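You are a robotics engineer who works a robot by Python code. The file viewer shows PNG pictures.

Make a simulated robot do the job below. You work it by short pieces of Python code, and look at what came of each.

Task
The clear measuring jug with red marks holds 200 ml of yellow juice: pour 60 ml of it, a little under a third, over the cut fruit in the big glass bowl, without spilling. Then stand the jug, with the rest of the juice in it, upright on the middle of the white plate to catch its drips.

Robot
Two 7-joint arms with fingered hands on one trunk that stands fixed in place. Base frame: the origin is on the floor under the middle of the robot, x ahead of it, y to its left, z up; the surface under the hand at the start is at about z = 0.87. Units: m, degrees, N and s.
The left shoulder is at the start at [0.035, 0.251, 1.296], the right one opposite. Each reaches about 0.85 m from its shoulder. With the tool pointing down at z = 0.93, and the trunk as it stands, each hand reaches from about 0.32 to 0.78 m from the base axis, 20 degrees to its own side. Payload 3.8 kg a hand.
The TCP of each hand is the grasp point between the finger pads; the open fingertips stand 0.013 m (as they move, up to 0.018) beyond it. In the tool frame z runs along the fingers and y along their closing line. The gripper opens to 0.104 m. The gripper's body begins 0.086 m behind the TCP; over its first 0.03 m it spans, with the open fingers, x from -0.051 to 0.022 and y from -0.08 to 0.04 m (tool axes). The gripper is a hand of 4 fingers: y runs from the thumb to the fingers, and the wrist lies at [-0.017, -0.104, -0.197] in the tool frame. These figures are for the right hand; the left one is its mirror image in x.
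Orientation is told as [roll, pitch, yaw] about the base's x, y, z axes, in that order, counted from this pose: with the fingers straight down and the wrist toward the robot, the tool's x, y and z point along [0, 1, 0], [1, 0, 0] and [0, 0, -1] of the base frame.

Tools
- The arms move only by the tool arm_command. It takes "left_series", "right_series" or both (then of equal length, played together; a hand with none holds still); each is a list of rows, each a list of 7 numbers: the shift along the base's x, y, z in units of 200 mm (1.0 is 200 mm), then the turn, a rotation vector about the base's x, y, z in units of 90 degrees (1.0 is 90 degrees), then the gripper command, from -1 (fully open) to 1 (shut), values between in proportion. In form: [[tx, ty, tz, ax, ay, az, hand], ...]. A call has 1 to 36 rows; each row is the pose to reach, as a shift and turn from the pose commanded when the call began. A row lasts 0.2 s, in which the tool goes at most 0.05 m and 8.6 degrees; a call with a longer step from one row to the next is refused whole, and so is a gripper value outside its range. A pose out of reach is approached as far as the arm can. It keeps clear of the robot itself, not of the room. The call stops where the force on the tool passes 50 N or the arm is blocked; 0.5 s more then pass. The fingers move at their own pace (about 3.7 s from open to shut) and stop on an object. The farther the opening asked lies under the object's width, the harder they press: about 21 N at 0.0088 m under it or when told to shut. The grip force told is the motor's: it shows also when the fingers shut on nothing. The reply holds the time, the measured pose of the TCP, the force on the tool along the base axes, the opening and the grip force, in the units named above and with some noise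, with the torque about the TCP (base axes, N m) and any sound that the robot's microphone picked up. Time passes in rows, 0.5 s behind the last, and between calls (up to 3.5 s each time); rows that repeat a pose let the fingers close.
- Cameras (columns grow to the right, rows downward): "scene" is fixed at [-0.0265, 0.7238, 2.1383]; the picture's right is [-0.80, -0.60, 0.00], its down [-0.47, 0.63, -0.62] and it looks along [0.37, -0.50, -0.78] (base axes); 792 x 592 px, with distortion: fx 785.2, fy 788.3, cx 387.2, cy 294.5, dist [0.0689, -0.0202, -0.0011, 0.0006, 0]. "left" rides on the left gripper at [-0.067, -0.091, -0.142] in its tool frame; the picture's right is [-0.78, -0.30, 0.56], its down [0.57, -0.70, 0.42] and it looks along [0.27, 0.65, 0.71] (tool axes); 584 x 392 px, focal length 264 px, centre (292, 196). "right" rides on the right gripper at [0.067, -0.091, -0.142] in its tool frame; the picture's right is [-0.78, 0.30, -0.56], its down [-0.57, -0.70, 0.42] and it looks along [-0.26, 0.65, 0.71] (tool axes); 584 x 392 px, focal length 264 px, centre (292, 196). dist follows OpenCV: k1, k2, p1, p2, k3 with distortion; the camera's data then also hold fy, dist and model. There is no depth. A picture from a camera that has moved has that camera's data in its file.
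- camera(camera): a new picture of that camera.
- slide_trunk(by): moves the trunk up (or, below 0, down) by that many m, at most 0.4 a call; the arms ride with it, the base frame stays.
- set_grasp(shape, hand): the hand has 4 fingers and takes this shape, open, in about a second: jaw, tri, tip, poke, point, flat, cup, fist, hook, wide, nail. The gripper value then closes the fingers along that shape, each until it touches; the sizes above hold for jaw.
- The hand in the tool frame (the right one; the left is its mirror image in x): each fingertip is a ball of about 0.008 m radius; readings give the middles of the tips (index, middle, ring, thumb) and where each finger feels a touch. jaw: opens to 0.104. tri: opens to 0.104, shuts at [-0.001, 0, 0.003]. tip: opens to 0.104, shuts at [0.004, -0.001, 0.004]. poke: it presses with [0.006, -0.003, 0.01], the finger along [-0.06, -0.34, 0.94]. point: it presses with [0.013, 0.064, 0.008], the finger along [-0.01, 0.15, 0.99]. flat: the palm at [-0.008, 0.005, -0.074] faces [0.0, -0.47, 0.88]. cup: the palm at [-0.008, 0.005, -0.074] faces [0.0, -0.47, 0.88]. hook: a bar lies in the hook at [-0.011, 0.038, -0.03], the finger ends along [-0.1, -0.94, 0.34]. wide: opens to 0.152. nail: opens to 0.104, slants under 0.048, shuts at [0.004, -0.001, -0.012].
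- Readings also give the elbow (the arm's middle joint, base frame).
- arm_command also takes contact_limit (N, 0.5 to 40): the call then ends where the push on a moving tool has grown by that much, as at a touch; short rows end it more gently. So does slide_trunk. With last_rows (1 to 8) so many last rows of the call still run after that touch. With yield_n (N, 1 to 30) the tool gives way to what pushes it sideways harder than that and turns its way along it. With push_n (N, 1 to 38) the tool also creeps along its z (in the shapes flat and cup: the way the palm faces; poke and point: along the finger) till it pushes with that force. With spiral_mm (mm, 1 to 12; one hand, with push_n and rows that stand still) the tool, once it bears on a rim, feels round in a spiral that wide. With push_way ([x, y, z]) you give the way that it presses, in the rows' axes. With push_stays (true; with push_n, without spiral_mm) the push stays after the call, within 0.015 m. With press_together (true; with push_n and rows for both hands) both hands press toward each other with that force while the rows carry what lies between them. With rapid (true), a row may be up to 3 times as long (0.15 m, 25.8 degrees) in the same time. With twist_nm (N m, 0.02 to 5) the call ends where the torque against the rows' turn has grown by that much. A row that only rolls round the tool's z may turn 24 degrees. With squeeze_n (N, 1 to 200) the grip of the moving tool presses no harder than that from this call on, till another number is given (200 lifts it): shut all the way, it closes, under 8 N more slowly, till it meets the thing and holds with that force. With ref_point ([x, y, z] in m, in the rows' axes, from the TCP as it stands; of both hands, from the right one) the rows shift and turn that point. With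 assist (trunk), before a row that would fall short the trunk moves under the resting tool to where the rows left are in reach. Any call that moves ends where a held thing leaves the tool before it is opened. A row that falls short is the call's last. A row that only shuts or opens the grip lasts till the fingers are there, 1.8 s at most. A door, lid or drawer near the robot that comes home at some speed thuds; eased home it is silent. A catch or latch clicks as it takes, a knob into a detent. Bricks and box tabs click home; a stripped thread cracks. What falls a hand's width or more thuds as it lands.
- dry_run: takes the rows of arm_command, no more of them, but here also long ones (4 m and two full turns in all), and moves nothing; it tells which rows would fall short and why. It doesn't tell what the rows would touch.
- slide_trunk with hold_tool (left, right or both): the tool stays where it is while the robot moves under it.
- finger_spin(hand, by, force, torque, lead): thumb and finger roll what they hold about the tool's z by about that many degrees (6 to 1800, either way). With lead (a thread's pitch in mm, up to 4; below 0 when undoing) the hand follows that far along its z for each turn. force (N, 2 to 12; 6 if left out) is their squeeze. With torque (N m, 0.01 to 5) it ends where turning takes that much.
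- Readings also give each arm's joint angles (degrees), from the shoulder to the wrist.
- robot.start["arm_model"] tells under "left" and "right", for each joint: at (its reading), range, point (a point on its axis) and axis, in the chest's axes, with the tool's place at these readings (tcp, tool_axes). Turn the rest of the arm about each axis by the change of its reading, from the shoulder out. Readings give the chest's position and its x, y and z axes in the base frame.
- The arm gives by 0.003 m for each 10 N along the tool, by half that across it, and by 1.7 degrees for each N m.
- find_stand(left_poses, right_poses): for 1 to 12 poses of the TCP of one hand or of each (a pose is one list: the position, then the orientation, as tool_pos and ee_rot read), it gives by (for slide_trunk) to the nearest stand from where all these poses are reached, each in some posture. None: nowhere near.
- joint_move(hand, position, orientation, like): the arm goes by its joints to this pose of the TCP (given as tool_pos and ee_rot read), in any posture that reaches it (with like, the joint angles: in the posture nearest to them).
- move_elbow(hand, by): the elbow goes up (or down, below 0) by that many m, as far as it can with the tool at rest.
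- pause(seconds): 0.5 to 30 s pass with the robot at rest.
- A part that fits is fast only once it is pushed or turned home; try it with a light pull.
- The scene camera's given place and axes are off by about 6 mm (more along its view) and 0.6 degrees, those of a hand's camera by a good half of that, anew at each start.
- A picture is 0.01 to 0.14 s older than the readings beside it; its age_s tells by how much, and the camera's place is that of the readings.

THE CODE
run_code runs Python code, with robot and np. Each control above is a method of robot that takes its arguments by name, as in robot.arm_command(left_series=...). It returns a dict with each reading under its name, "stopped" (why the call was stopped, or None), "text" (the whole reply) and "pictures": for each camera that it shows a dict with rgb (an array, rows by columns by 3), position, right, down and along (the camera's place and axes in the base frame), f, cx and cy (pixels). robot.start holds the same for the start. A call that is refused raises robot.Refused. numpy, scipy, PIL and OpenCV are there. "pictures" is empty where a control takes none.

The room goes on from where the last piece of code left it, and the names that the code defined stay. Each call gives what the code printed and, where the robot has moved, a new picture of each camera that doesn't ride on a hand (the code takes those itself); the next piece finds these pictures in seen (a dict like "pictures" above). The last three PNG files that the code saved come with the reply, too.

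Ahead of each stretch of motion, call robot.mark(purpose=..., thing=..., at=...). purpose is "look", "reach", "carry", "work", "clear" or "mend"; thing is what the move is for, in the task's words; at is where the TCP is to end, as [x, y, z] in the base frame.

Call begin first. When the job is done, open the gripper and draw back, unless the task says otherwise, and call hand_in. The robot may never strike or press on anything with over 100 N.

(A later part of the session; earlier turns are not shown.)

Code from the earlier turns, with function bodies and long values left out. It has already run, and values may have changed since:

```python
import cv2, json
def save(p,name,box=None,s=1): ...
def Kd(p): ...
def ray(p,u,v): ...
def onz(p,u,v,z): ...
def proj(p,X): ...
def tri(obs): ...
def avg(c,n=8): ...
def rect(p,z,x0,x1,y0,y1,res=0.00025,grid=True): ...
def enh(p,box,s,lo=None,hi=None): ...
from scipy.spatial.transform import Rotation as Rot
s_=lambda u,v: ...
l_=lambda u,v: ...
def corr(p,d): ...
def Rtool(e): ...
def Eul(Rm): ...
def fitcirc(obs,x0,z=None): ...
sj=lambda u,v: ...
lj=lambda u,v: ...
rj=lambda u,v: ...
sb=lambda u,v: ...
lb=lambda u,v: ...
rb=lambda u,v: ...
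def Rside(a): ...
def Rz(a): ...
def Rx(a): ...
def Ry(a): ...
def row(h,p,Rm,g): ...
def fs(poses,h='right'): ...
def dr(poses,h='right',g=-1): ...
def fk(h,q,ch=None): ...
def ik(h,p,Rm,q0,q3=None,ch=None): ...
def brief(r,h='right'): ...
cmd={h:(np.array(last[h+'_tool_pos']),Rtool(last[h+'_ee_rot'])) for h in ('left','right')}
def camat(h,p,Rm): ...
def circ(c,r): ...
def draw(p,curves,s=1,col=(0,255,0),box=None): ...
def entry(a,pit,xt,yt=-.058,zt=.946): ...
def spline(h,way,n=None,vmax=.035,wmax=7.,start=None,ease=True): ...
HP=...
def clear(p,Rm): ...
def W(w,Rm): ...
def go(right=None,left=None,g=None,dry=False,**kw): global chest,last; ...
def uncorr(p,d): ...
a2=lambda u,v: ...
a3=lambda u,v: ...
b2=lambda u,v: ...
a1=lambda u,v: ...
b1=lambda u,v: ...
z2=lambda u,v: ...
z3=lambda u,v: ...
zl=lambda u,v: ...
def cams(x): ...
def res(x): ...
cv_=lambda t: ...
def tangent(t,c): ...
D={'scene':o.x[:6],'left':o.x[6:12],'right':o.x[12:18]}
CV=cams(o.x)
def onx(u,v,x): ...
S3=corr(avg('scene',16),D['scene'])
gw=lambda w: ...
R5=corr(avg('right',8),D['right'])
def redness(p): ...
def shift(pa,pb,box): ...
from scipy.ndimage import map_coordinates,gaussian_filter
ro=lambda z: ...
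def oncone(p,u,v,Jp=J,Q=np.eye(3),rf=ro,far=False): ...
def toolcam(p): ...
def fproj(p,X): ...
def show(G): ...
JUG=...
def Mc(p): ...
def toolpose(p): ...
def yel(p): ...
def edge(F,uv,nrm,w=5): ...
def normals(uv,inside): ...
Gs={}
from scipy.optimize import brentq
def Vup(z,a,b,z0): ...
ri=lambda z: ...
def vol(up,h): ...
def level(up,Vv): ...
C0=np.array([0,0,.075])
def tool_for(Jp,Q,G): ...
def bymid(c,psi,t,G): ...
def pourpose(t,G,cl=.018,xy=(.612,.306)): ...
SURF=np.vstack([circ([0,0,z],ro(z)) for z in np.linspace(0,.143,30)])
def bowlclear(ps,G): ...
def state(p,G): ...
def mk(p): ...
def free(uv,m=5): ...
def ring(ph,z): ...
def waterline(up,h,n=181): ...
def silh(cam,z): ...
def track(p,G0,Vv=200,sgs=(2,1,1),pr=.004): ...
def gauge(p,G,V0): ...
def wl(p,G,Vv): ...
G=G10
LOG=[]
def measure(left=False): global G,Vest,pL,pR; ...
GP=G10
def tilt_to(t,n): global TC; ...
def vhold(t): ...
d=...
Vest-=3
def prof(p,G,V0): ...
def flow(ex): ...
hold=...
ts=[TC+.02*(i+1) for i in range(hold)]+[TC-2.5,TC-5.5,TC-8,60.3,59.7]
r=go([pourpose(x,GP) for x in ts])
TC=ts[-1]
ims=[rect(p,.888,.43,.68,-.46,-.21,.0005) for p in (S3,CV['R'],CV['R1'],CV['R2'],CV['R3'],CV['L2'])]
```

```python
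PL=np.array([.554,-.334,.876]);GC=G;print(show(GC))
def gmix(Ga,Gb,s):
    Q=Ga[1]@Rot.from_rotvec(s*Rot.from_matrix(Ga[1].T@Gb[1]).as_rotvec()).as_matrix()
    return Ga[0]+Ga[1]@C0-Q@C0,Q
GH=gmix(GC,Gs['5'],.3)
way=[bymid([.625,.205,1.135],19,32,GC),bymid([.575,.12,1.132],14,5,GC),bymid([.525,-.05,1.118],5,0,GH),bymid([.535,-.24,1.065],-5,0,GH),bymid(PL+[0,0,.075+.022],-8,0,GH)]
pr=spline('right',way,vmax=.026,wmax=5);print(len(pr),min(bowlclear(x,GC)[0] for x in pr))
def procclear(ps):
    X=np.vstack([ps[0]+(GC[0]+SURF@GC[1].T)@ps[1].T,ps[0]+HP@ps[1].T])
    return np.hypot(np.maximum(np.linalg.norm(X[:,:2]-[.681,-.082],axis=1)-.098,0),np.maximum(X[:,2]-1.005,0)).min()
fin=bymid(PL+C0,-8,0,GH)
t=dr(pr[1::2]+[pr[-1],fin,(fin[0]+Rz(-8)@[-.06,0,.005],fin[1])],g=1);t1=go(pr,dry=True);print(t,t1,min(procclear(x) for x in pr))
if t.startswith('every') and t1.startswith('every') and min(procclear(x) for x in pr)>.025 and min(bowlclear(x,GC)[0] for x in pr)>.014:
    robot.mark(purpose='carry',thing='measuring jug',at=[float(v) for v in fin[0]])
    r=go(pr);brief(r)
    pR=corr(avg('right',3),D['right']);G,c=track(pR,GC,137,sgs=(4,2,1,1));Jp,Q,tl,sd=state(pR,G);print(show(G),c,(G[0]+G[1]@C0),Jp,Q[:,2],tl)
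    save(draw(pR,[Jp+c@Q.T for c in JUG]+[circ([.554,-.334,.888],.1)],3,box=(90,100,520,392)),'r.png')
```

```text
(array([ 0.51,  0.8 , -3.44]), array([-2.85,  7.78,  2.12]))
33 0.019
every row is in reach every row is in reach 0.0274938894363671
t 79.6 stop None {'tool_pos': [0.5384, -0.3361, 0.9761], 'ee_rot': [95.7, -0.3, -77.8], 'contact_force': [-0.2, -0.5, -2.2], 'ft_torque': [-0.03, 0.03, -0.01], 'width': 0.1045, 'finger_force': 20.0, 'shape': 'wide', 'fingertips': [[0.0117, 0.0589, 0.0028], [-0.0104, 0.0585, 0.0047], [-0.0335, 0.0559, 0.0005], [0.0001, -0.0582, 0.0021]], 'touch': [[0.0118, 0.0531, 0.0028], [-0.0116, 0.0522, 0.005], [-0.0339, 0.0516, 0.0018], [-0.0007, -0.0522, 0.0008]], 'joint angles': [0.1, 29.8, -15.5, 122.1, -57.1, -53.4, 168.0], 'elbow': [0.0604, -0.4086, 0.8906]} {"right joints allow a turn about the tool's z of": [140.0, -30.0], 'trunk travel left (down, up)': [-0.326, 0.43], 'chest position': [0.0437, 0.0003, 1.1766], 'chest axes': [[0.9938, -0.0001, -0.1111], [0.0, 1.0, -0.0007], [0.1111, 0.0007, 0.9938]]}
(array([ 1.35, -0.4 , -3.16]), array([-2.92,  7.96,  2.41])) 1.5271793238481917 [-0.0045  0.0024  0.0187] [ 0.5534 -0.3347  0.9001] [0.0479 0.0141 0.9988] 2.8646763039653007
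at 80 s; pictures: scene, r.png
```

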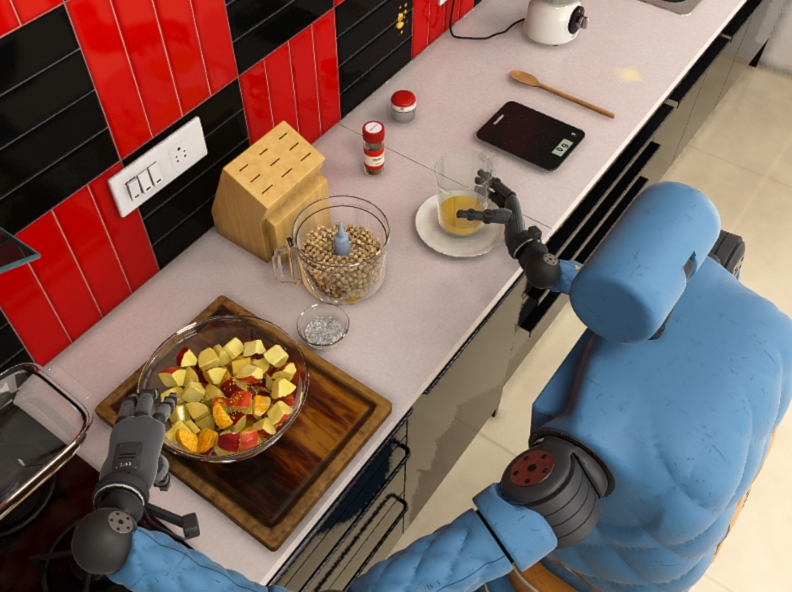

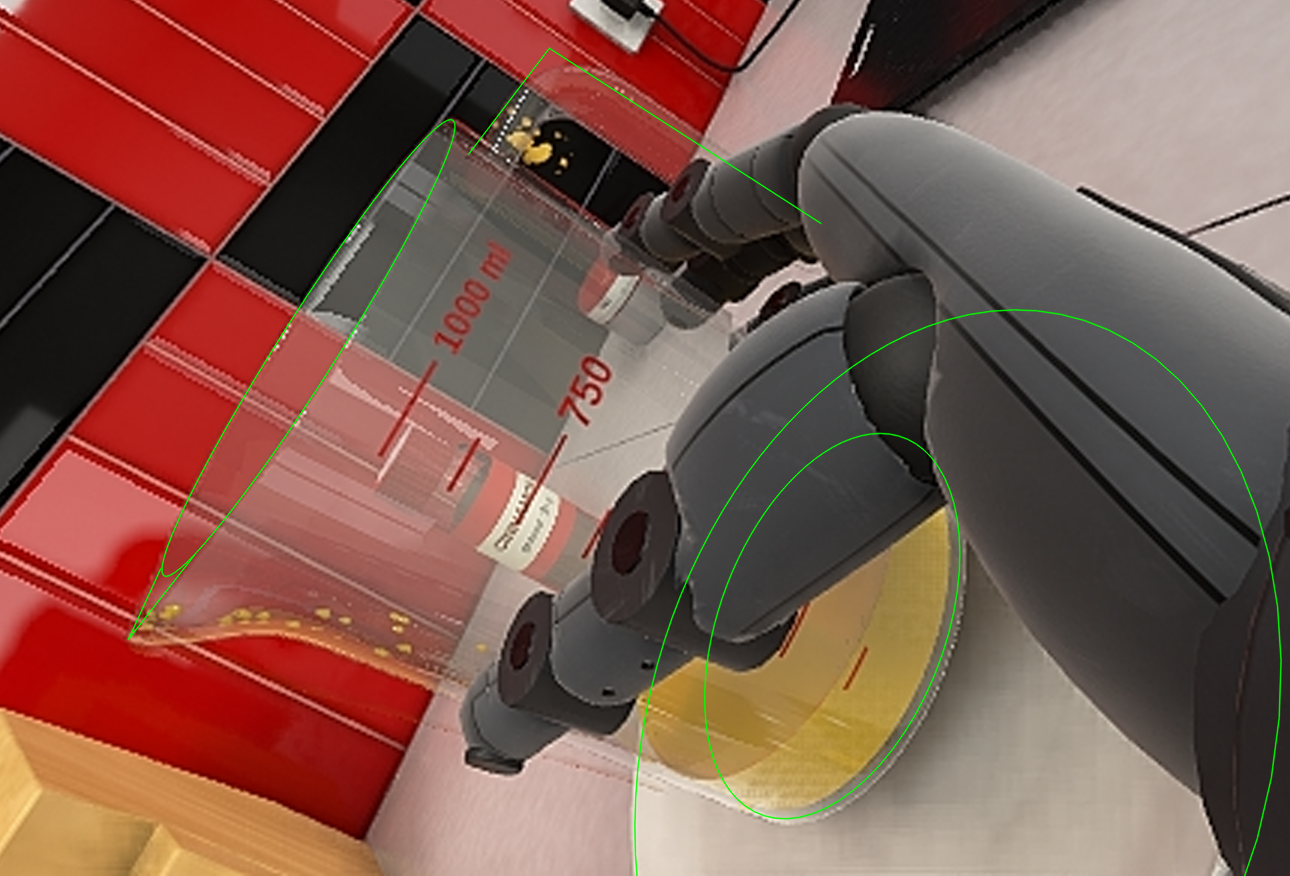

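```python
p0,Rm0=cmd['right']
pr=[(p0-[0,0,z],Rm0) for z in (.004,.009,.013,.016,.018,.020,.022,.0235,.025,.0265,.028)]
t=go(pr,dry=True);print(t)
if t.startswith('every'):
    robot.mark(purpose='carry',thing='measuring jug',at=[float(v) for v in p0-[0,0,.025]])
    r=go(pr,contact_limit=3.5);brief(r)
    pR=corr(avg('right',3),D['right']);G,c=track(pR,G,137,sgs=(4,2,1,1));Jp,Q,tl,sd=state(pR,G);print(show(G),c,(G[0]+G[1]@C0),Jp,Q[:,2],tl)
    save(draw(pR,[circ([.554,-.334,.888],.1)],3,box=(90,100,520,392)),'r.png')
```

```text
every row is in reach
!! off right stopped in row 11 (right hand): the force on the tool changed by as much as was asked; the commanded pose now lies on the row's line, as far along as the tool got (np.float64(0.007131004696725949), np.float64(0.2749857591912834))
t 82.3 stop stopped in row 11 (right hand): the force on the tool changed by as much as was asked; the commanded pose now lies on the row's line, as far along as the tool got {'tool_pos': [0.5347, -0.3363, 0.9549], 'ee_rot': [95.8, -0.4, -77.7], 'contact_force': [-0.1, 0.0, -1.3], 'ft_torque': [0.02, -0.07, -0.02], 'width': 0.1043, 'finger_force': 20.1, 'shape': 'wide', 'fingertips': [[0.0117, 0.0589, 0.0028], [-0.0104, 0.0566, 0.0046], [-0.0335, 0.0559, 0.0005], [0.0004, -0.0588, 0.002]], 'touch': [[0.0114, 0.0528, 0.002], [-0.0108, 0.0525, 0.0046], [-0.0333, 0.0504, 0.0008], [0.0015, -0.0515, 0.001]], 'joint angles': [-4.4, 13.6, -4.4, 119.1, -62.5, -37.0, 161.8], 'elbow': [0.0332, -0.3234, 0.8586]} {"right joints allow a turn about the tool's z of": [150.0, -10.0], 'trunk travel left (down, up)': [-0.326, 0.43], 'chest position': [0.0442, 0.0012, 1.1749], 'chest axes': [[0.9938, -0.0001, -0.1115], [0.0, 1.0, -0.0009], [0.1115, 0.0009, 0.9938]], 'stopped in row 11 (right hand)': "the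 force on the tool changed by as much as was asked; the commanded pose now lies on the row's line, as far along as the tool got"}
(array([ 1.31, -0.02, -2.26]), array([-1.89,  6.52,  2.48])) 1.5640971146247447 [-0.0035  0.0021  0.0188] [ 0.5526 -0.3311  0.8772] [ 0.0181 -0.002   0.9998] 1.045113499536957
at 82 s; pictures: scene, r.png
```

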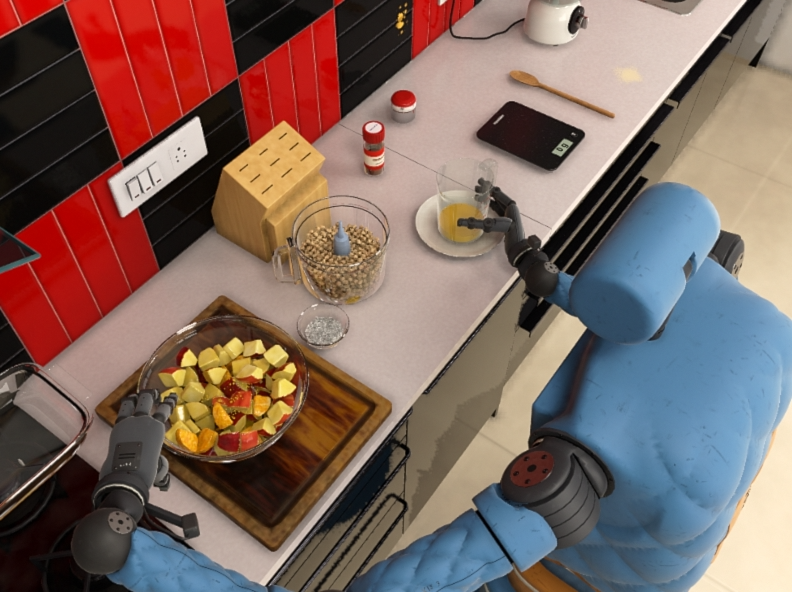

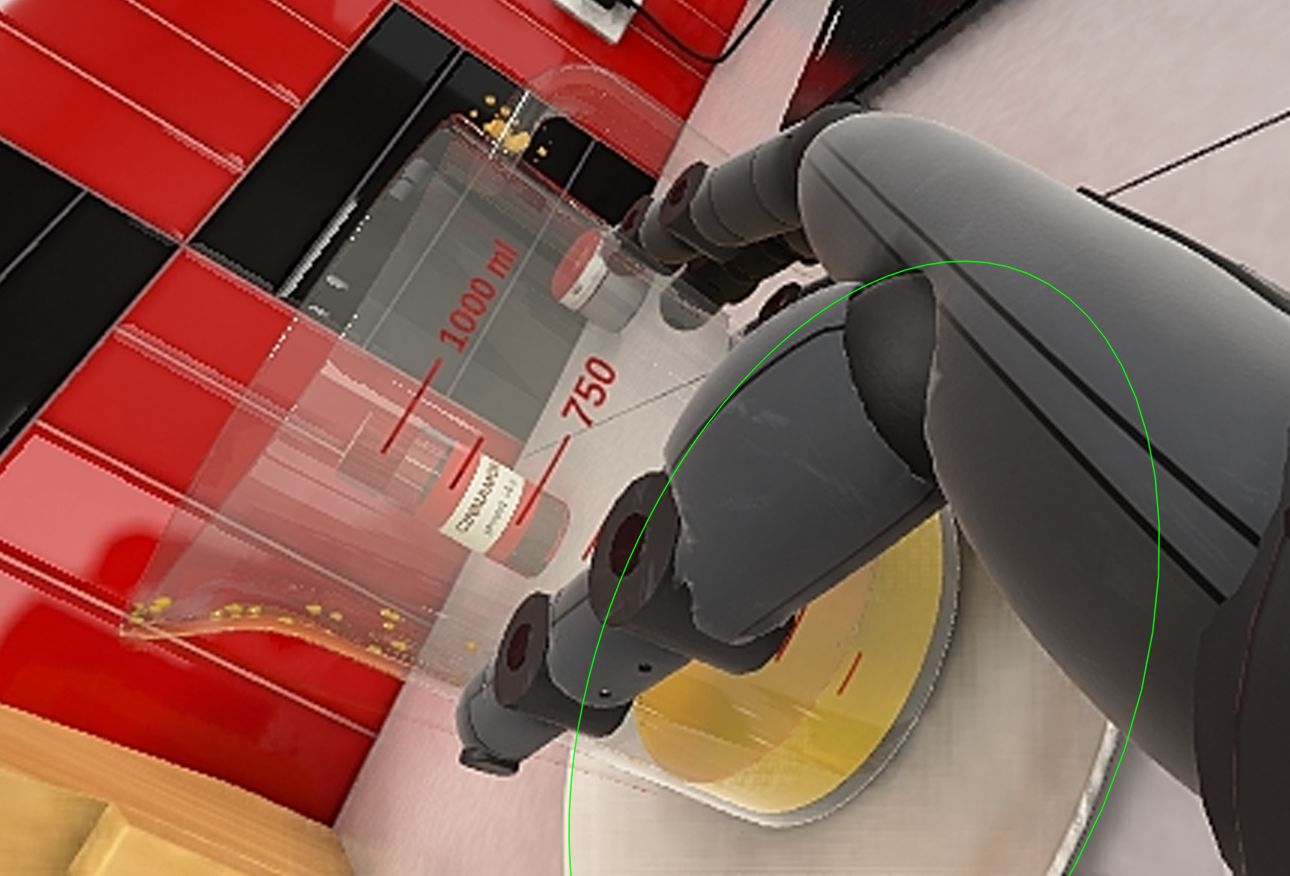

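```python
p0,Rm0=cmd['right'];bk=-Q[:,0].copy();bk[2]=0;bk/=np.linalg.norm(bk);print(bk)
end=(p0+bk*.125+[0,-.025,.06],Rtool([88,0,-80]))
out=spline('right',[(p0+bk*.025+[0,0,.002],Rm0),(p0+bk*.06+[0,0,.008],Rm0),end],vmax=.016)
t=go([(p0,Rm0)]+out,g=gw(.118),dry=True);print(t,len(out))
if t.startswith('every'):
    robot.mark(purpose='clear',thing='measuring jug',at=[float(v) for v in end[0]])
    r=go([(p0,Rm0)],g=gw(.118));brief(r)
    Rrel=corr(avg('right',4),D['right']);Grel,c=track(Rrel,G,137,sgs=(4,2,1,1));Jrel,Qrel,tl,sd=state(Rrel,Grel);print(Jrel,tl,c)
    if r['right_width']>.112 and r['right_finger_force']<1.5:
        r=go(out);brief(r)
    pR=corr(avg('right',6),D['right']);save(draw(pR,[Jrel+c@Qrel.T for c in JUG[:2]]+[circ([.554,-.334,.888],.1)],3,box=(90,100,520,392)),'r.png')
    save(draw(Rrel,[],6,box=(290,250,420,385)),'r0.png')
```

```text
[-0.9923  0.124   0.    ]
right hand would fall short: row 11, 12, 13 (row 11: joint 4 at its end (1 is at the shoulder); short by 0.007 m and 1.0 degrees; the last pose is in reach with the trunk moved by 0.05 m; with assist the robot looks for a place from which the rows are in reach) 12
at 82 s; pictures: scene
```

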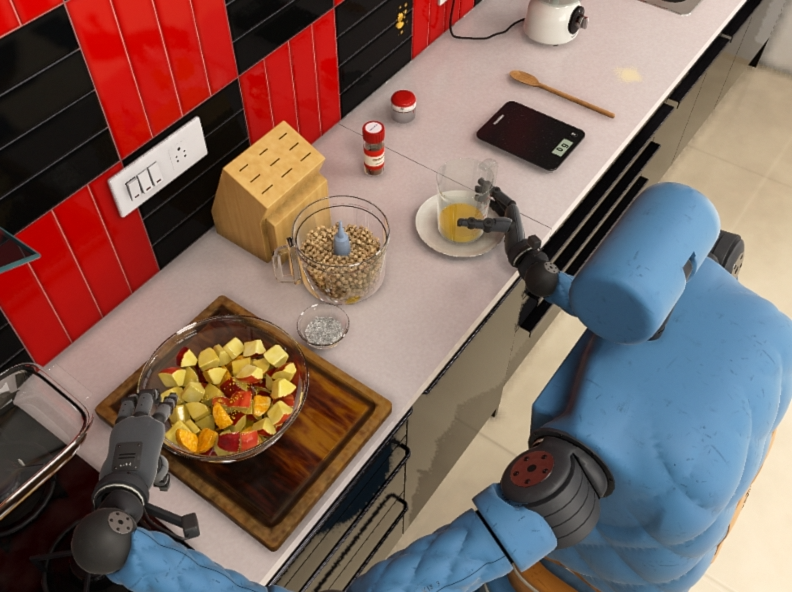

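```python
for end in [(p0+bk*.13+[0,-.045,.025],Rtool([95,0,-78])),(p0+bk*.12+[0,-.045,.02],Rtool([95,0,-75])),(p0+bk*.11+[0,-.02,.015],Rm0)]:
    out=spline('right',[(p0+bk*.025+[0,0,.002],Rm0),(p0+bk*.06+[0,0,.008],Rm0),end],vmax=.016)
    t=go([(p0,Rm0)]+out,g=gw(.118),dry=True);print(t,len(out))
    if t.startswith('every'): break
if t.startswith('every'):
    robot.mark(purpose='clear',thing='measuring jug',at=[float(v) for v in end[0]])
    r=go([(p0,Rm0)],g=gw(.118));brief(r)
    Rrel=corr(avg('right',4),D['right']);Grel,c=track(Rrel,G,137,sgs=(4,2,1,1));Jrel,Qrel,tl,sd=state(Rrel,Grel);print(Jrel,tl,c)
    if r['right_width']>.112 and r['right_finger_force']<1.5:
        r=go(out);brief(r)
    pR=corr(avg('right',6),D['right']);save(draw(pR,[Jrel+c@Qrel.T for c in JUG[:2]]+[circ([.554,-.334,.888],.1)],3,box=(90,100,520,392)),'r.png')
    save(draw(Rrel,[],6,box=(290,250,420,385)),'r0.png')
```

```text
every row is in reach 11
t 84.5 stop None {'tool_pos': [0.5356, -0.3362, 0.9522], 'ee_rot': [95.6, -0.3, -77.8], 'contact_force': [0.2, -0.1, 0.1], 'mean force': [-0.05, -0.1, -0.47], 'ft_torque': [-0.01, 0.02, -0.01], 'width': 0.1173, 'finger_force': 0.1, 'shape': 'wide', 'fingertips': [[0.0131, 0.0661, -0.0005], [-0.0107, 0.0667, 0.0013], [-0.0343, 0.0666, -0.003], [-0.0005, -0.0676, -0.0035]], 'joint angles': [-4.4, 13.5, -4.3, 118.9, -62.6, -36.8, 162.0], 'elbow': [0.0332, -0.3234, 0.8586]} {"right joints allow a turn about the tool's z of": [150.0, -10.0], 'trunk travel left (down, up)': [-0.326, 0.43], 'chest position': [0.0441, 0.0013, 1.1749], 'chest axes': [[0.9938, -0.0001, -0.1114], [0.0, 1.0, -0.001], [0.1114, 0.001, 0.9938]]}
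[ 0.5532 -0.3319  0.8773] 0.07467664153685541 1.1047625104336365
t 87.0 stop None {'tool_pos': [0.4066, -0.3638, 0.9774], 'ee_rot': [95.3, 0.1, -77.9], 'contact_force': [0.3, 0.6, 1.3], 'ft_torque': [-0.02, 0.01, 0.01], 'width': 0.1173, 'finger_force': 0.0, 'shape': 'wide', 'fingertips': [[0.0131, 0.0661, -0.0005], [-0.0107, 0.0667, 0.0013], [-0.0343, 0.0666, -0.003], [-0.0005, -0.0676, -0.0035]], 'joint angles': [-30.3, 12.7, 6.6, 139.3, -62.3, -31.3, 165.6], 'elbow': [-0.1022, -0.3243, 0.9074]} {"right joints allow a turn about the tool's z of": [10.0, -10.0], 'trunk travel left (down, up)': [-0.326, 0.43], 'chest position': [0.0424, 0.0007, 1.1763], 'chest axes': [[0.9939, -0.0001, -0.1106], [0.0, 1.0, -0.0009], [0.1106, 0.0009, 0.9939]]}
at 87 s; pictures: scene, r.png, r0.png
```

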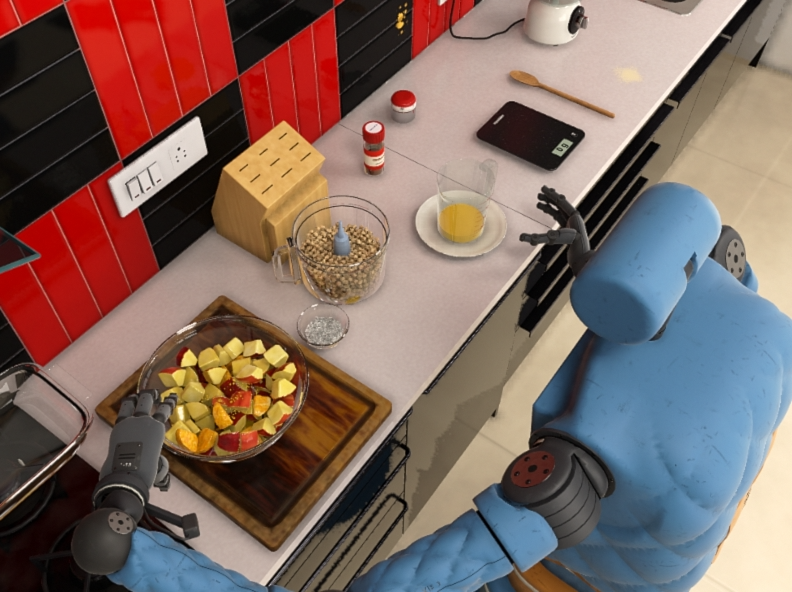

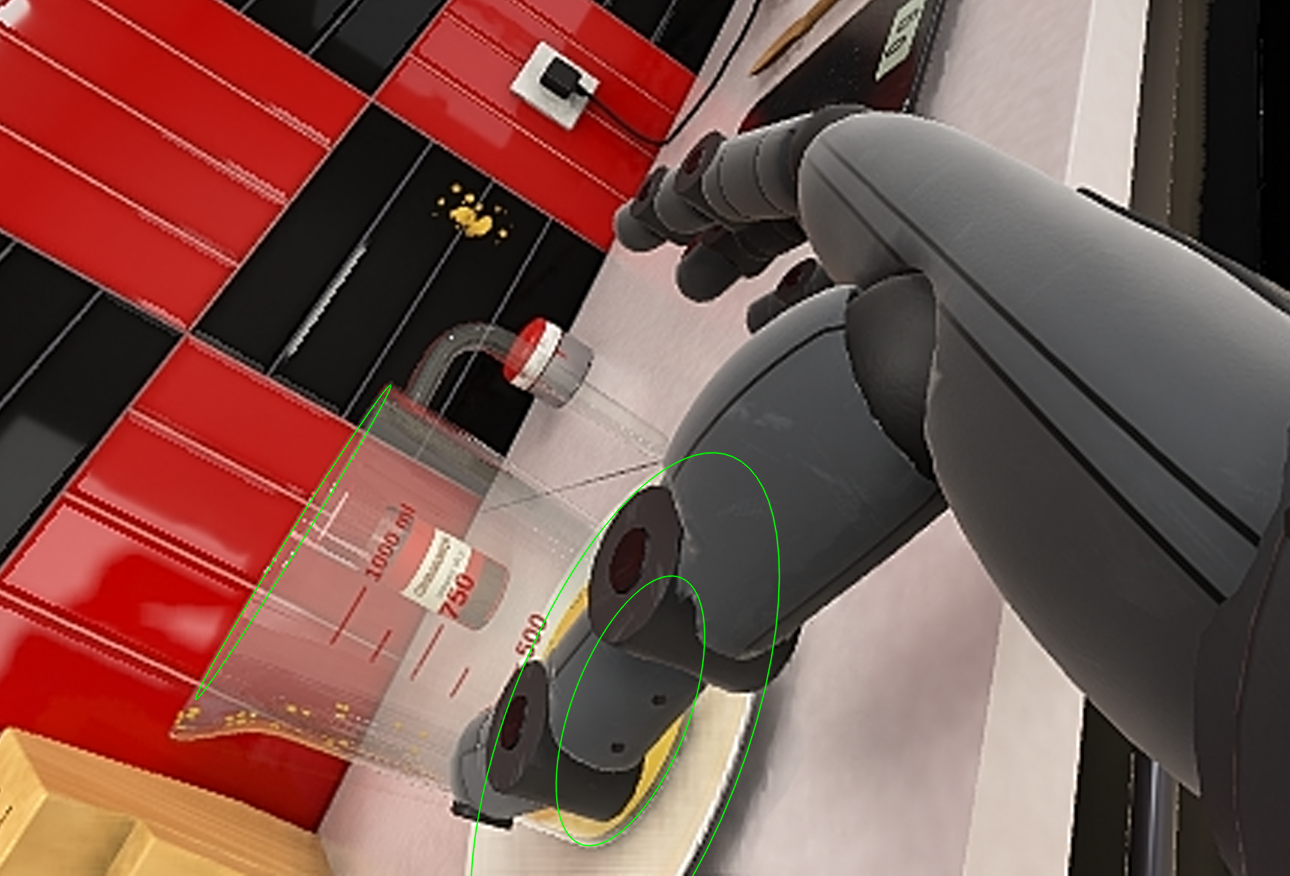

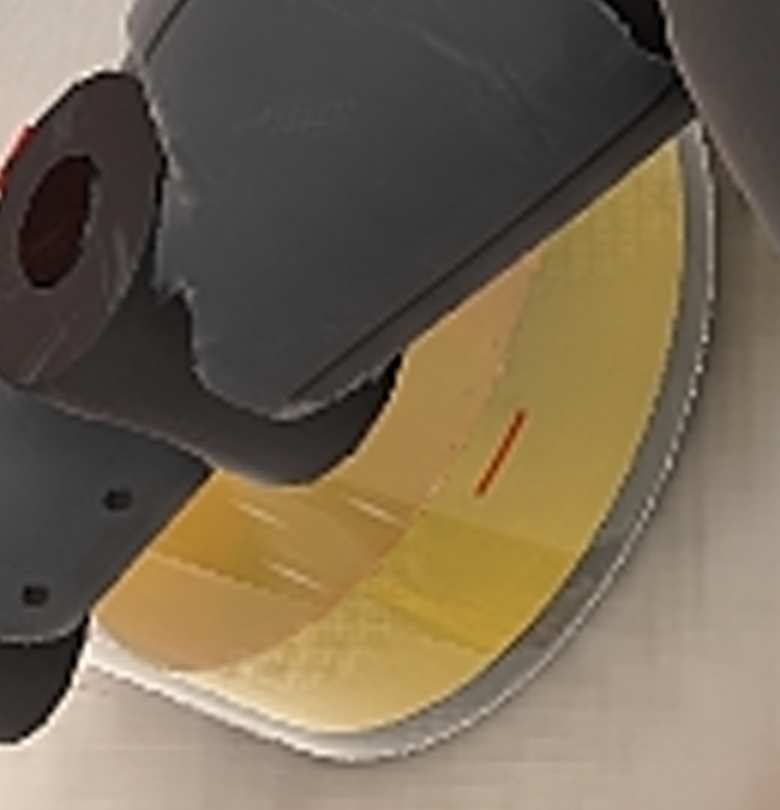

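```python
def unwrap(p,G):
    Jp,Q,_,_=state(p,G);zz=np.arange(.045,-.003,-.0001);ph=np.radians(np.linspace(110,200,600))
    X=ring(ph[None,:],zz[:,None]);uv=(fproj(p,Jp+X@Q.T)-.5).astype(np.float32)
    im=np.clip(cv2.remap(np.array(p['rgb'],np.float32),uv[...,0],uv[...,1],cv2.INTER_CUBIC),0,255)
    f=im[...,0]-im[...,1];out=[]
    for a in range(150,500,50):
        s=gaussian_filter(np.median(f[:,a:a+50],axis=1),4);out.append(s)
    im=np.ascontiguousarray(np.clip((im-[110,90,30])*2,0,255).astype(np.uint8))
    for v in (100,125,140,160,180,200,220,250):
        y=int((.045-level(np.array([0,0,1.]),v))/.0001);cv2.line(im,(0,y),(25,y),(0,0,255),1);cv2.line(im,(395,y),(410,y),(0,0,255),1);cv2.putText(im,str(v),(28,y+4),0,.4,(0,0,255))
    return im
G5n,c=track(R5,Gs['5'],200)
save(np.hstack([unwrap(R5,G5n),unwrap(Rrel,Grel)]),'r.png',s=1.25)
Sf=corr(avg('scene',10),D['scene']);save(Sf,'s.png',(80,140,560,560),3)
d=np.abs(Sf['rgb']-S3['rgb']).max(2);save(np.clip(d*6,0,255),'d.png',s=1.5)
```

```text
Traceback (most recent call last):
  File "code48", line 14, in <module>
    save(np.hstack([unwrap(R5,G5n),unwrap(Rrel,Grel)]),'r.png',s=1.25)
                    ~~~~~~^^^^^^^^
  File "code48", line 4, in unwrap
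    X=ring(ph[None,:],zz[:,None]);uv=(fproj(p,Jp+X@Q.T)-.5).astype(np.float32)
                                                 ~^~~~
ValueError: matmul: Input operand 1 has a mismatch in its core dimension 0, with gufunc signature (n?,k),(k,m?)->(n?,m?) (size 3 is different from 600)
at 87 s; pictures: none, as the robot has not moved
```

```python
def ring(ph,z): return np.stack([ri(z)*np.cos(ph),ri(z)*np.sin(ph),z+0*ph],-1)
save(np.hstack([unwrap(R5,G5n),unwrap(Rrel,Grel)]),'r.png',s=1.25)
Sf=corr(avg('scene',10),D['scene']);save(Sf,'s.png',(80,140,560,560),3)
d=np.abs(Sf['rgb']-S3['rgb']).max(2);save(np.clip(d*6,0,255),'d.png',s=1.5)
```

```text
at 87 s; pictures: r.png, s.png, d.png
```

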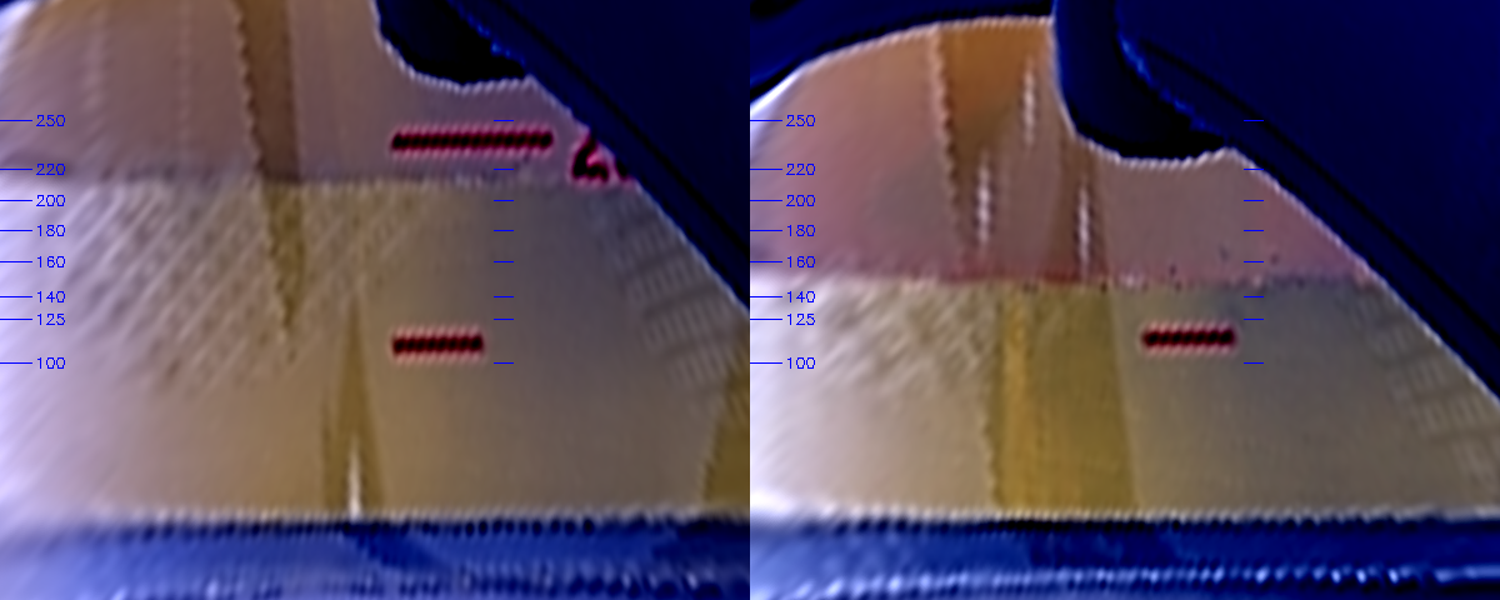

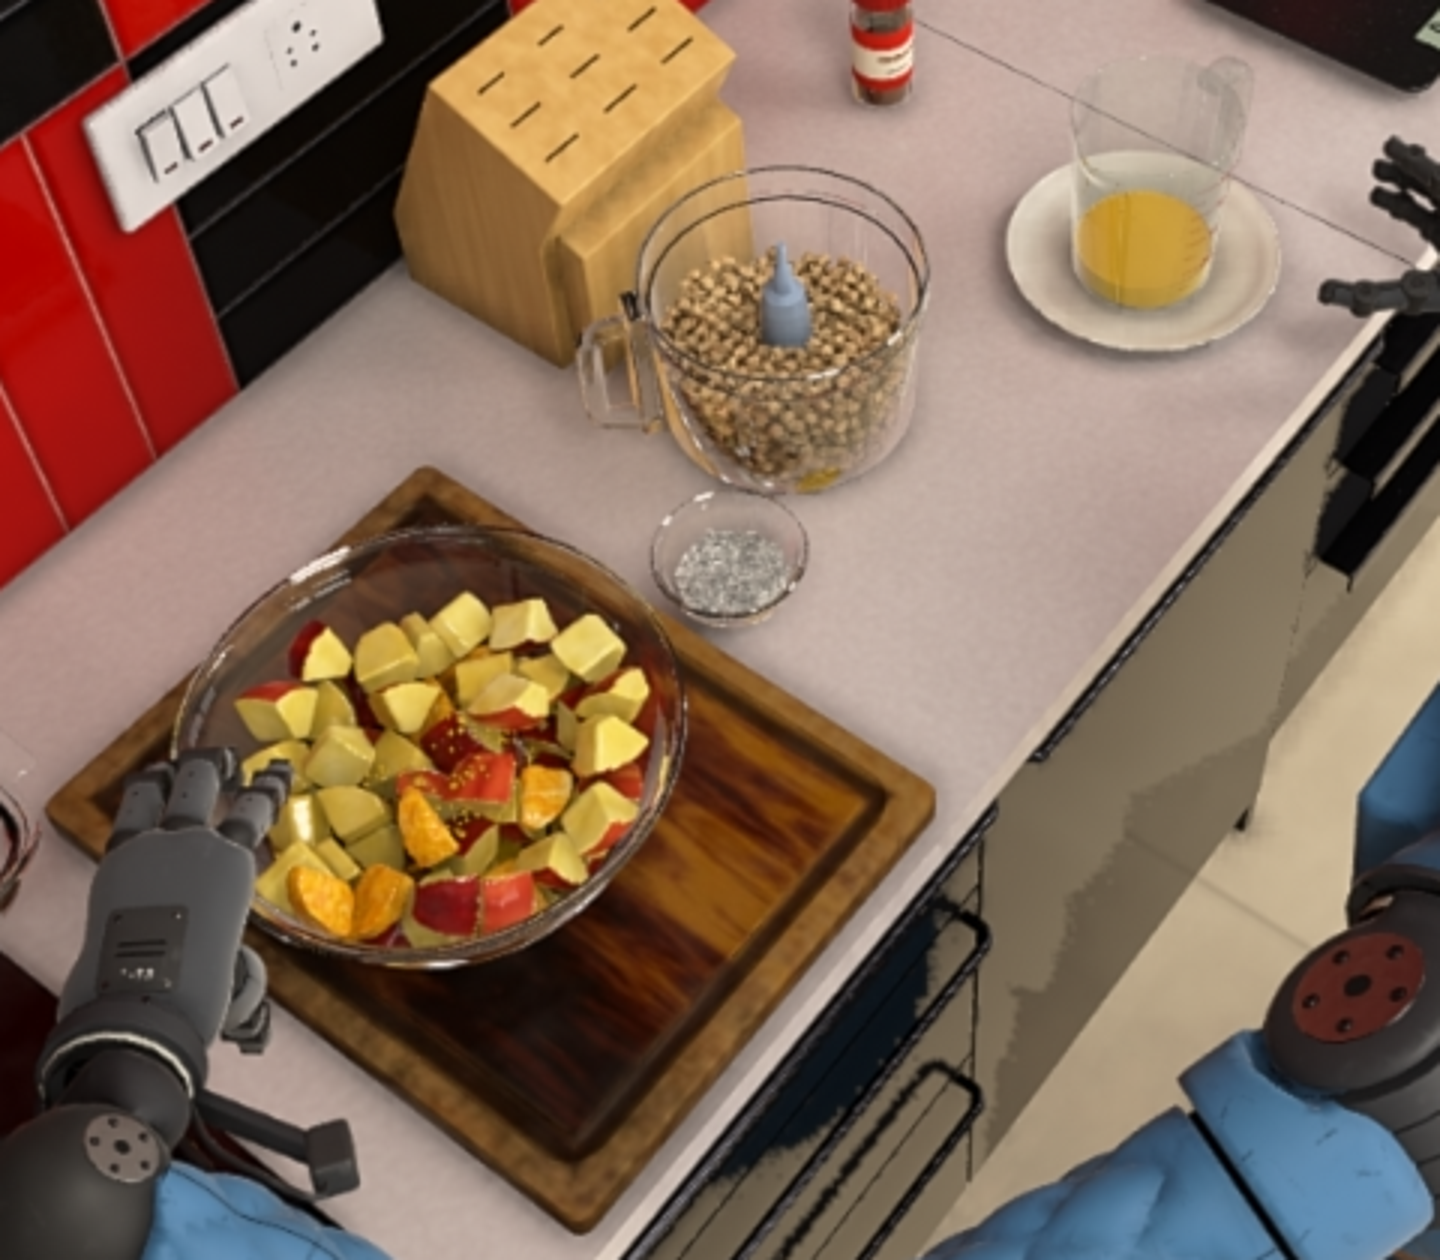

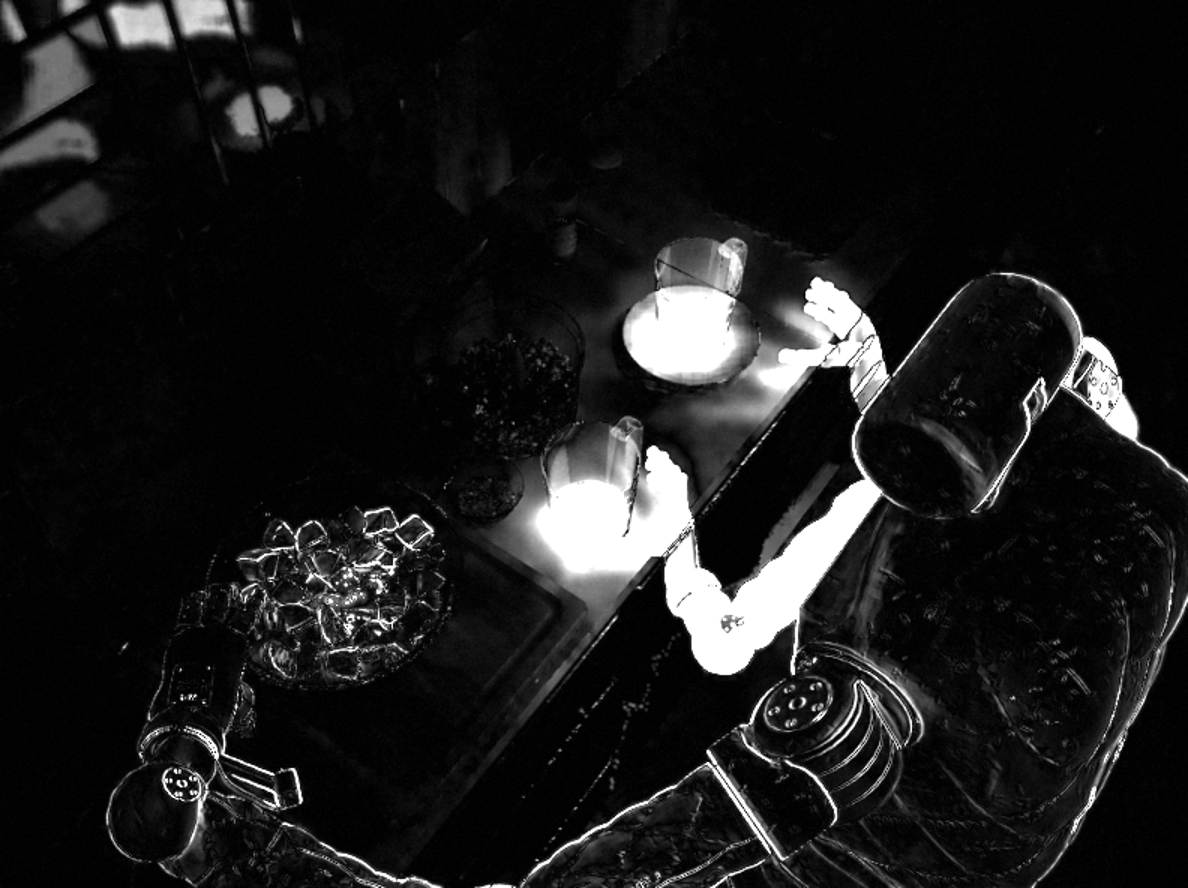

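Request:
hand_in()

```text
Handed in.
```

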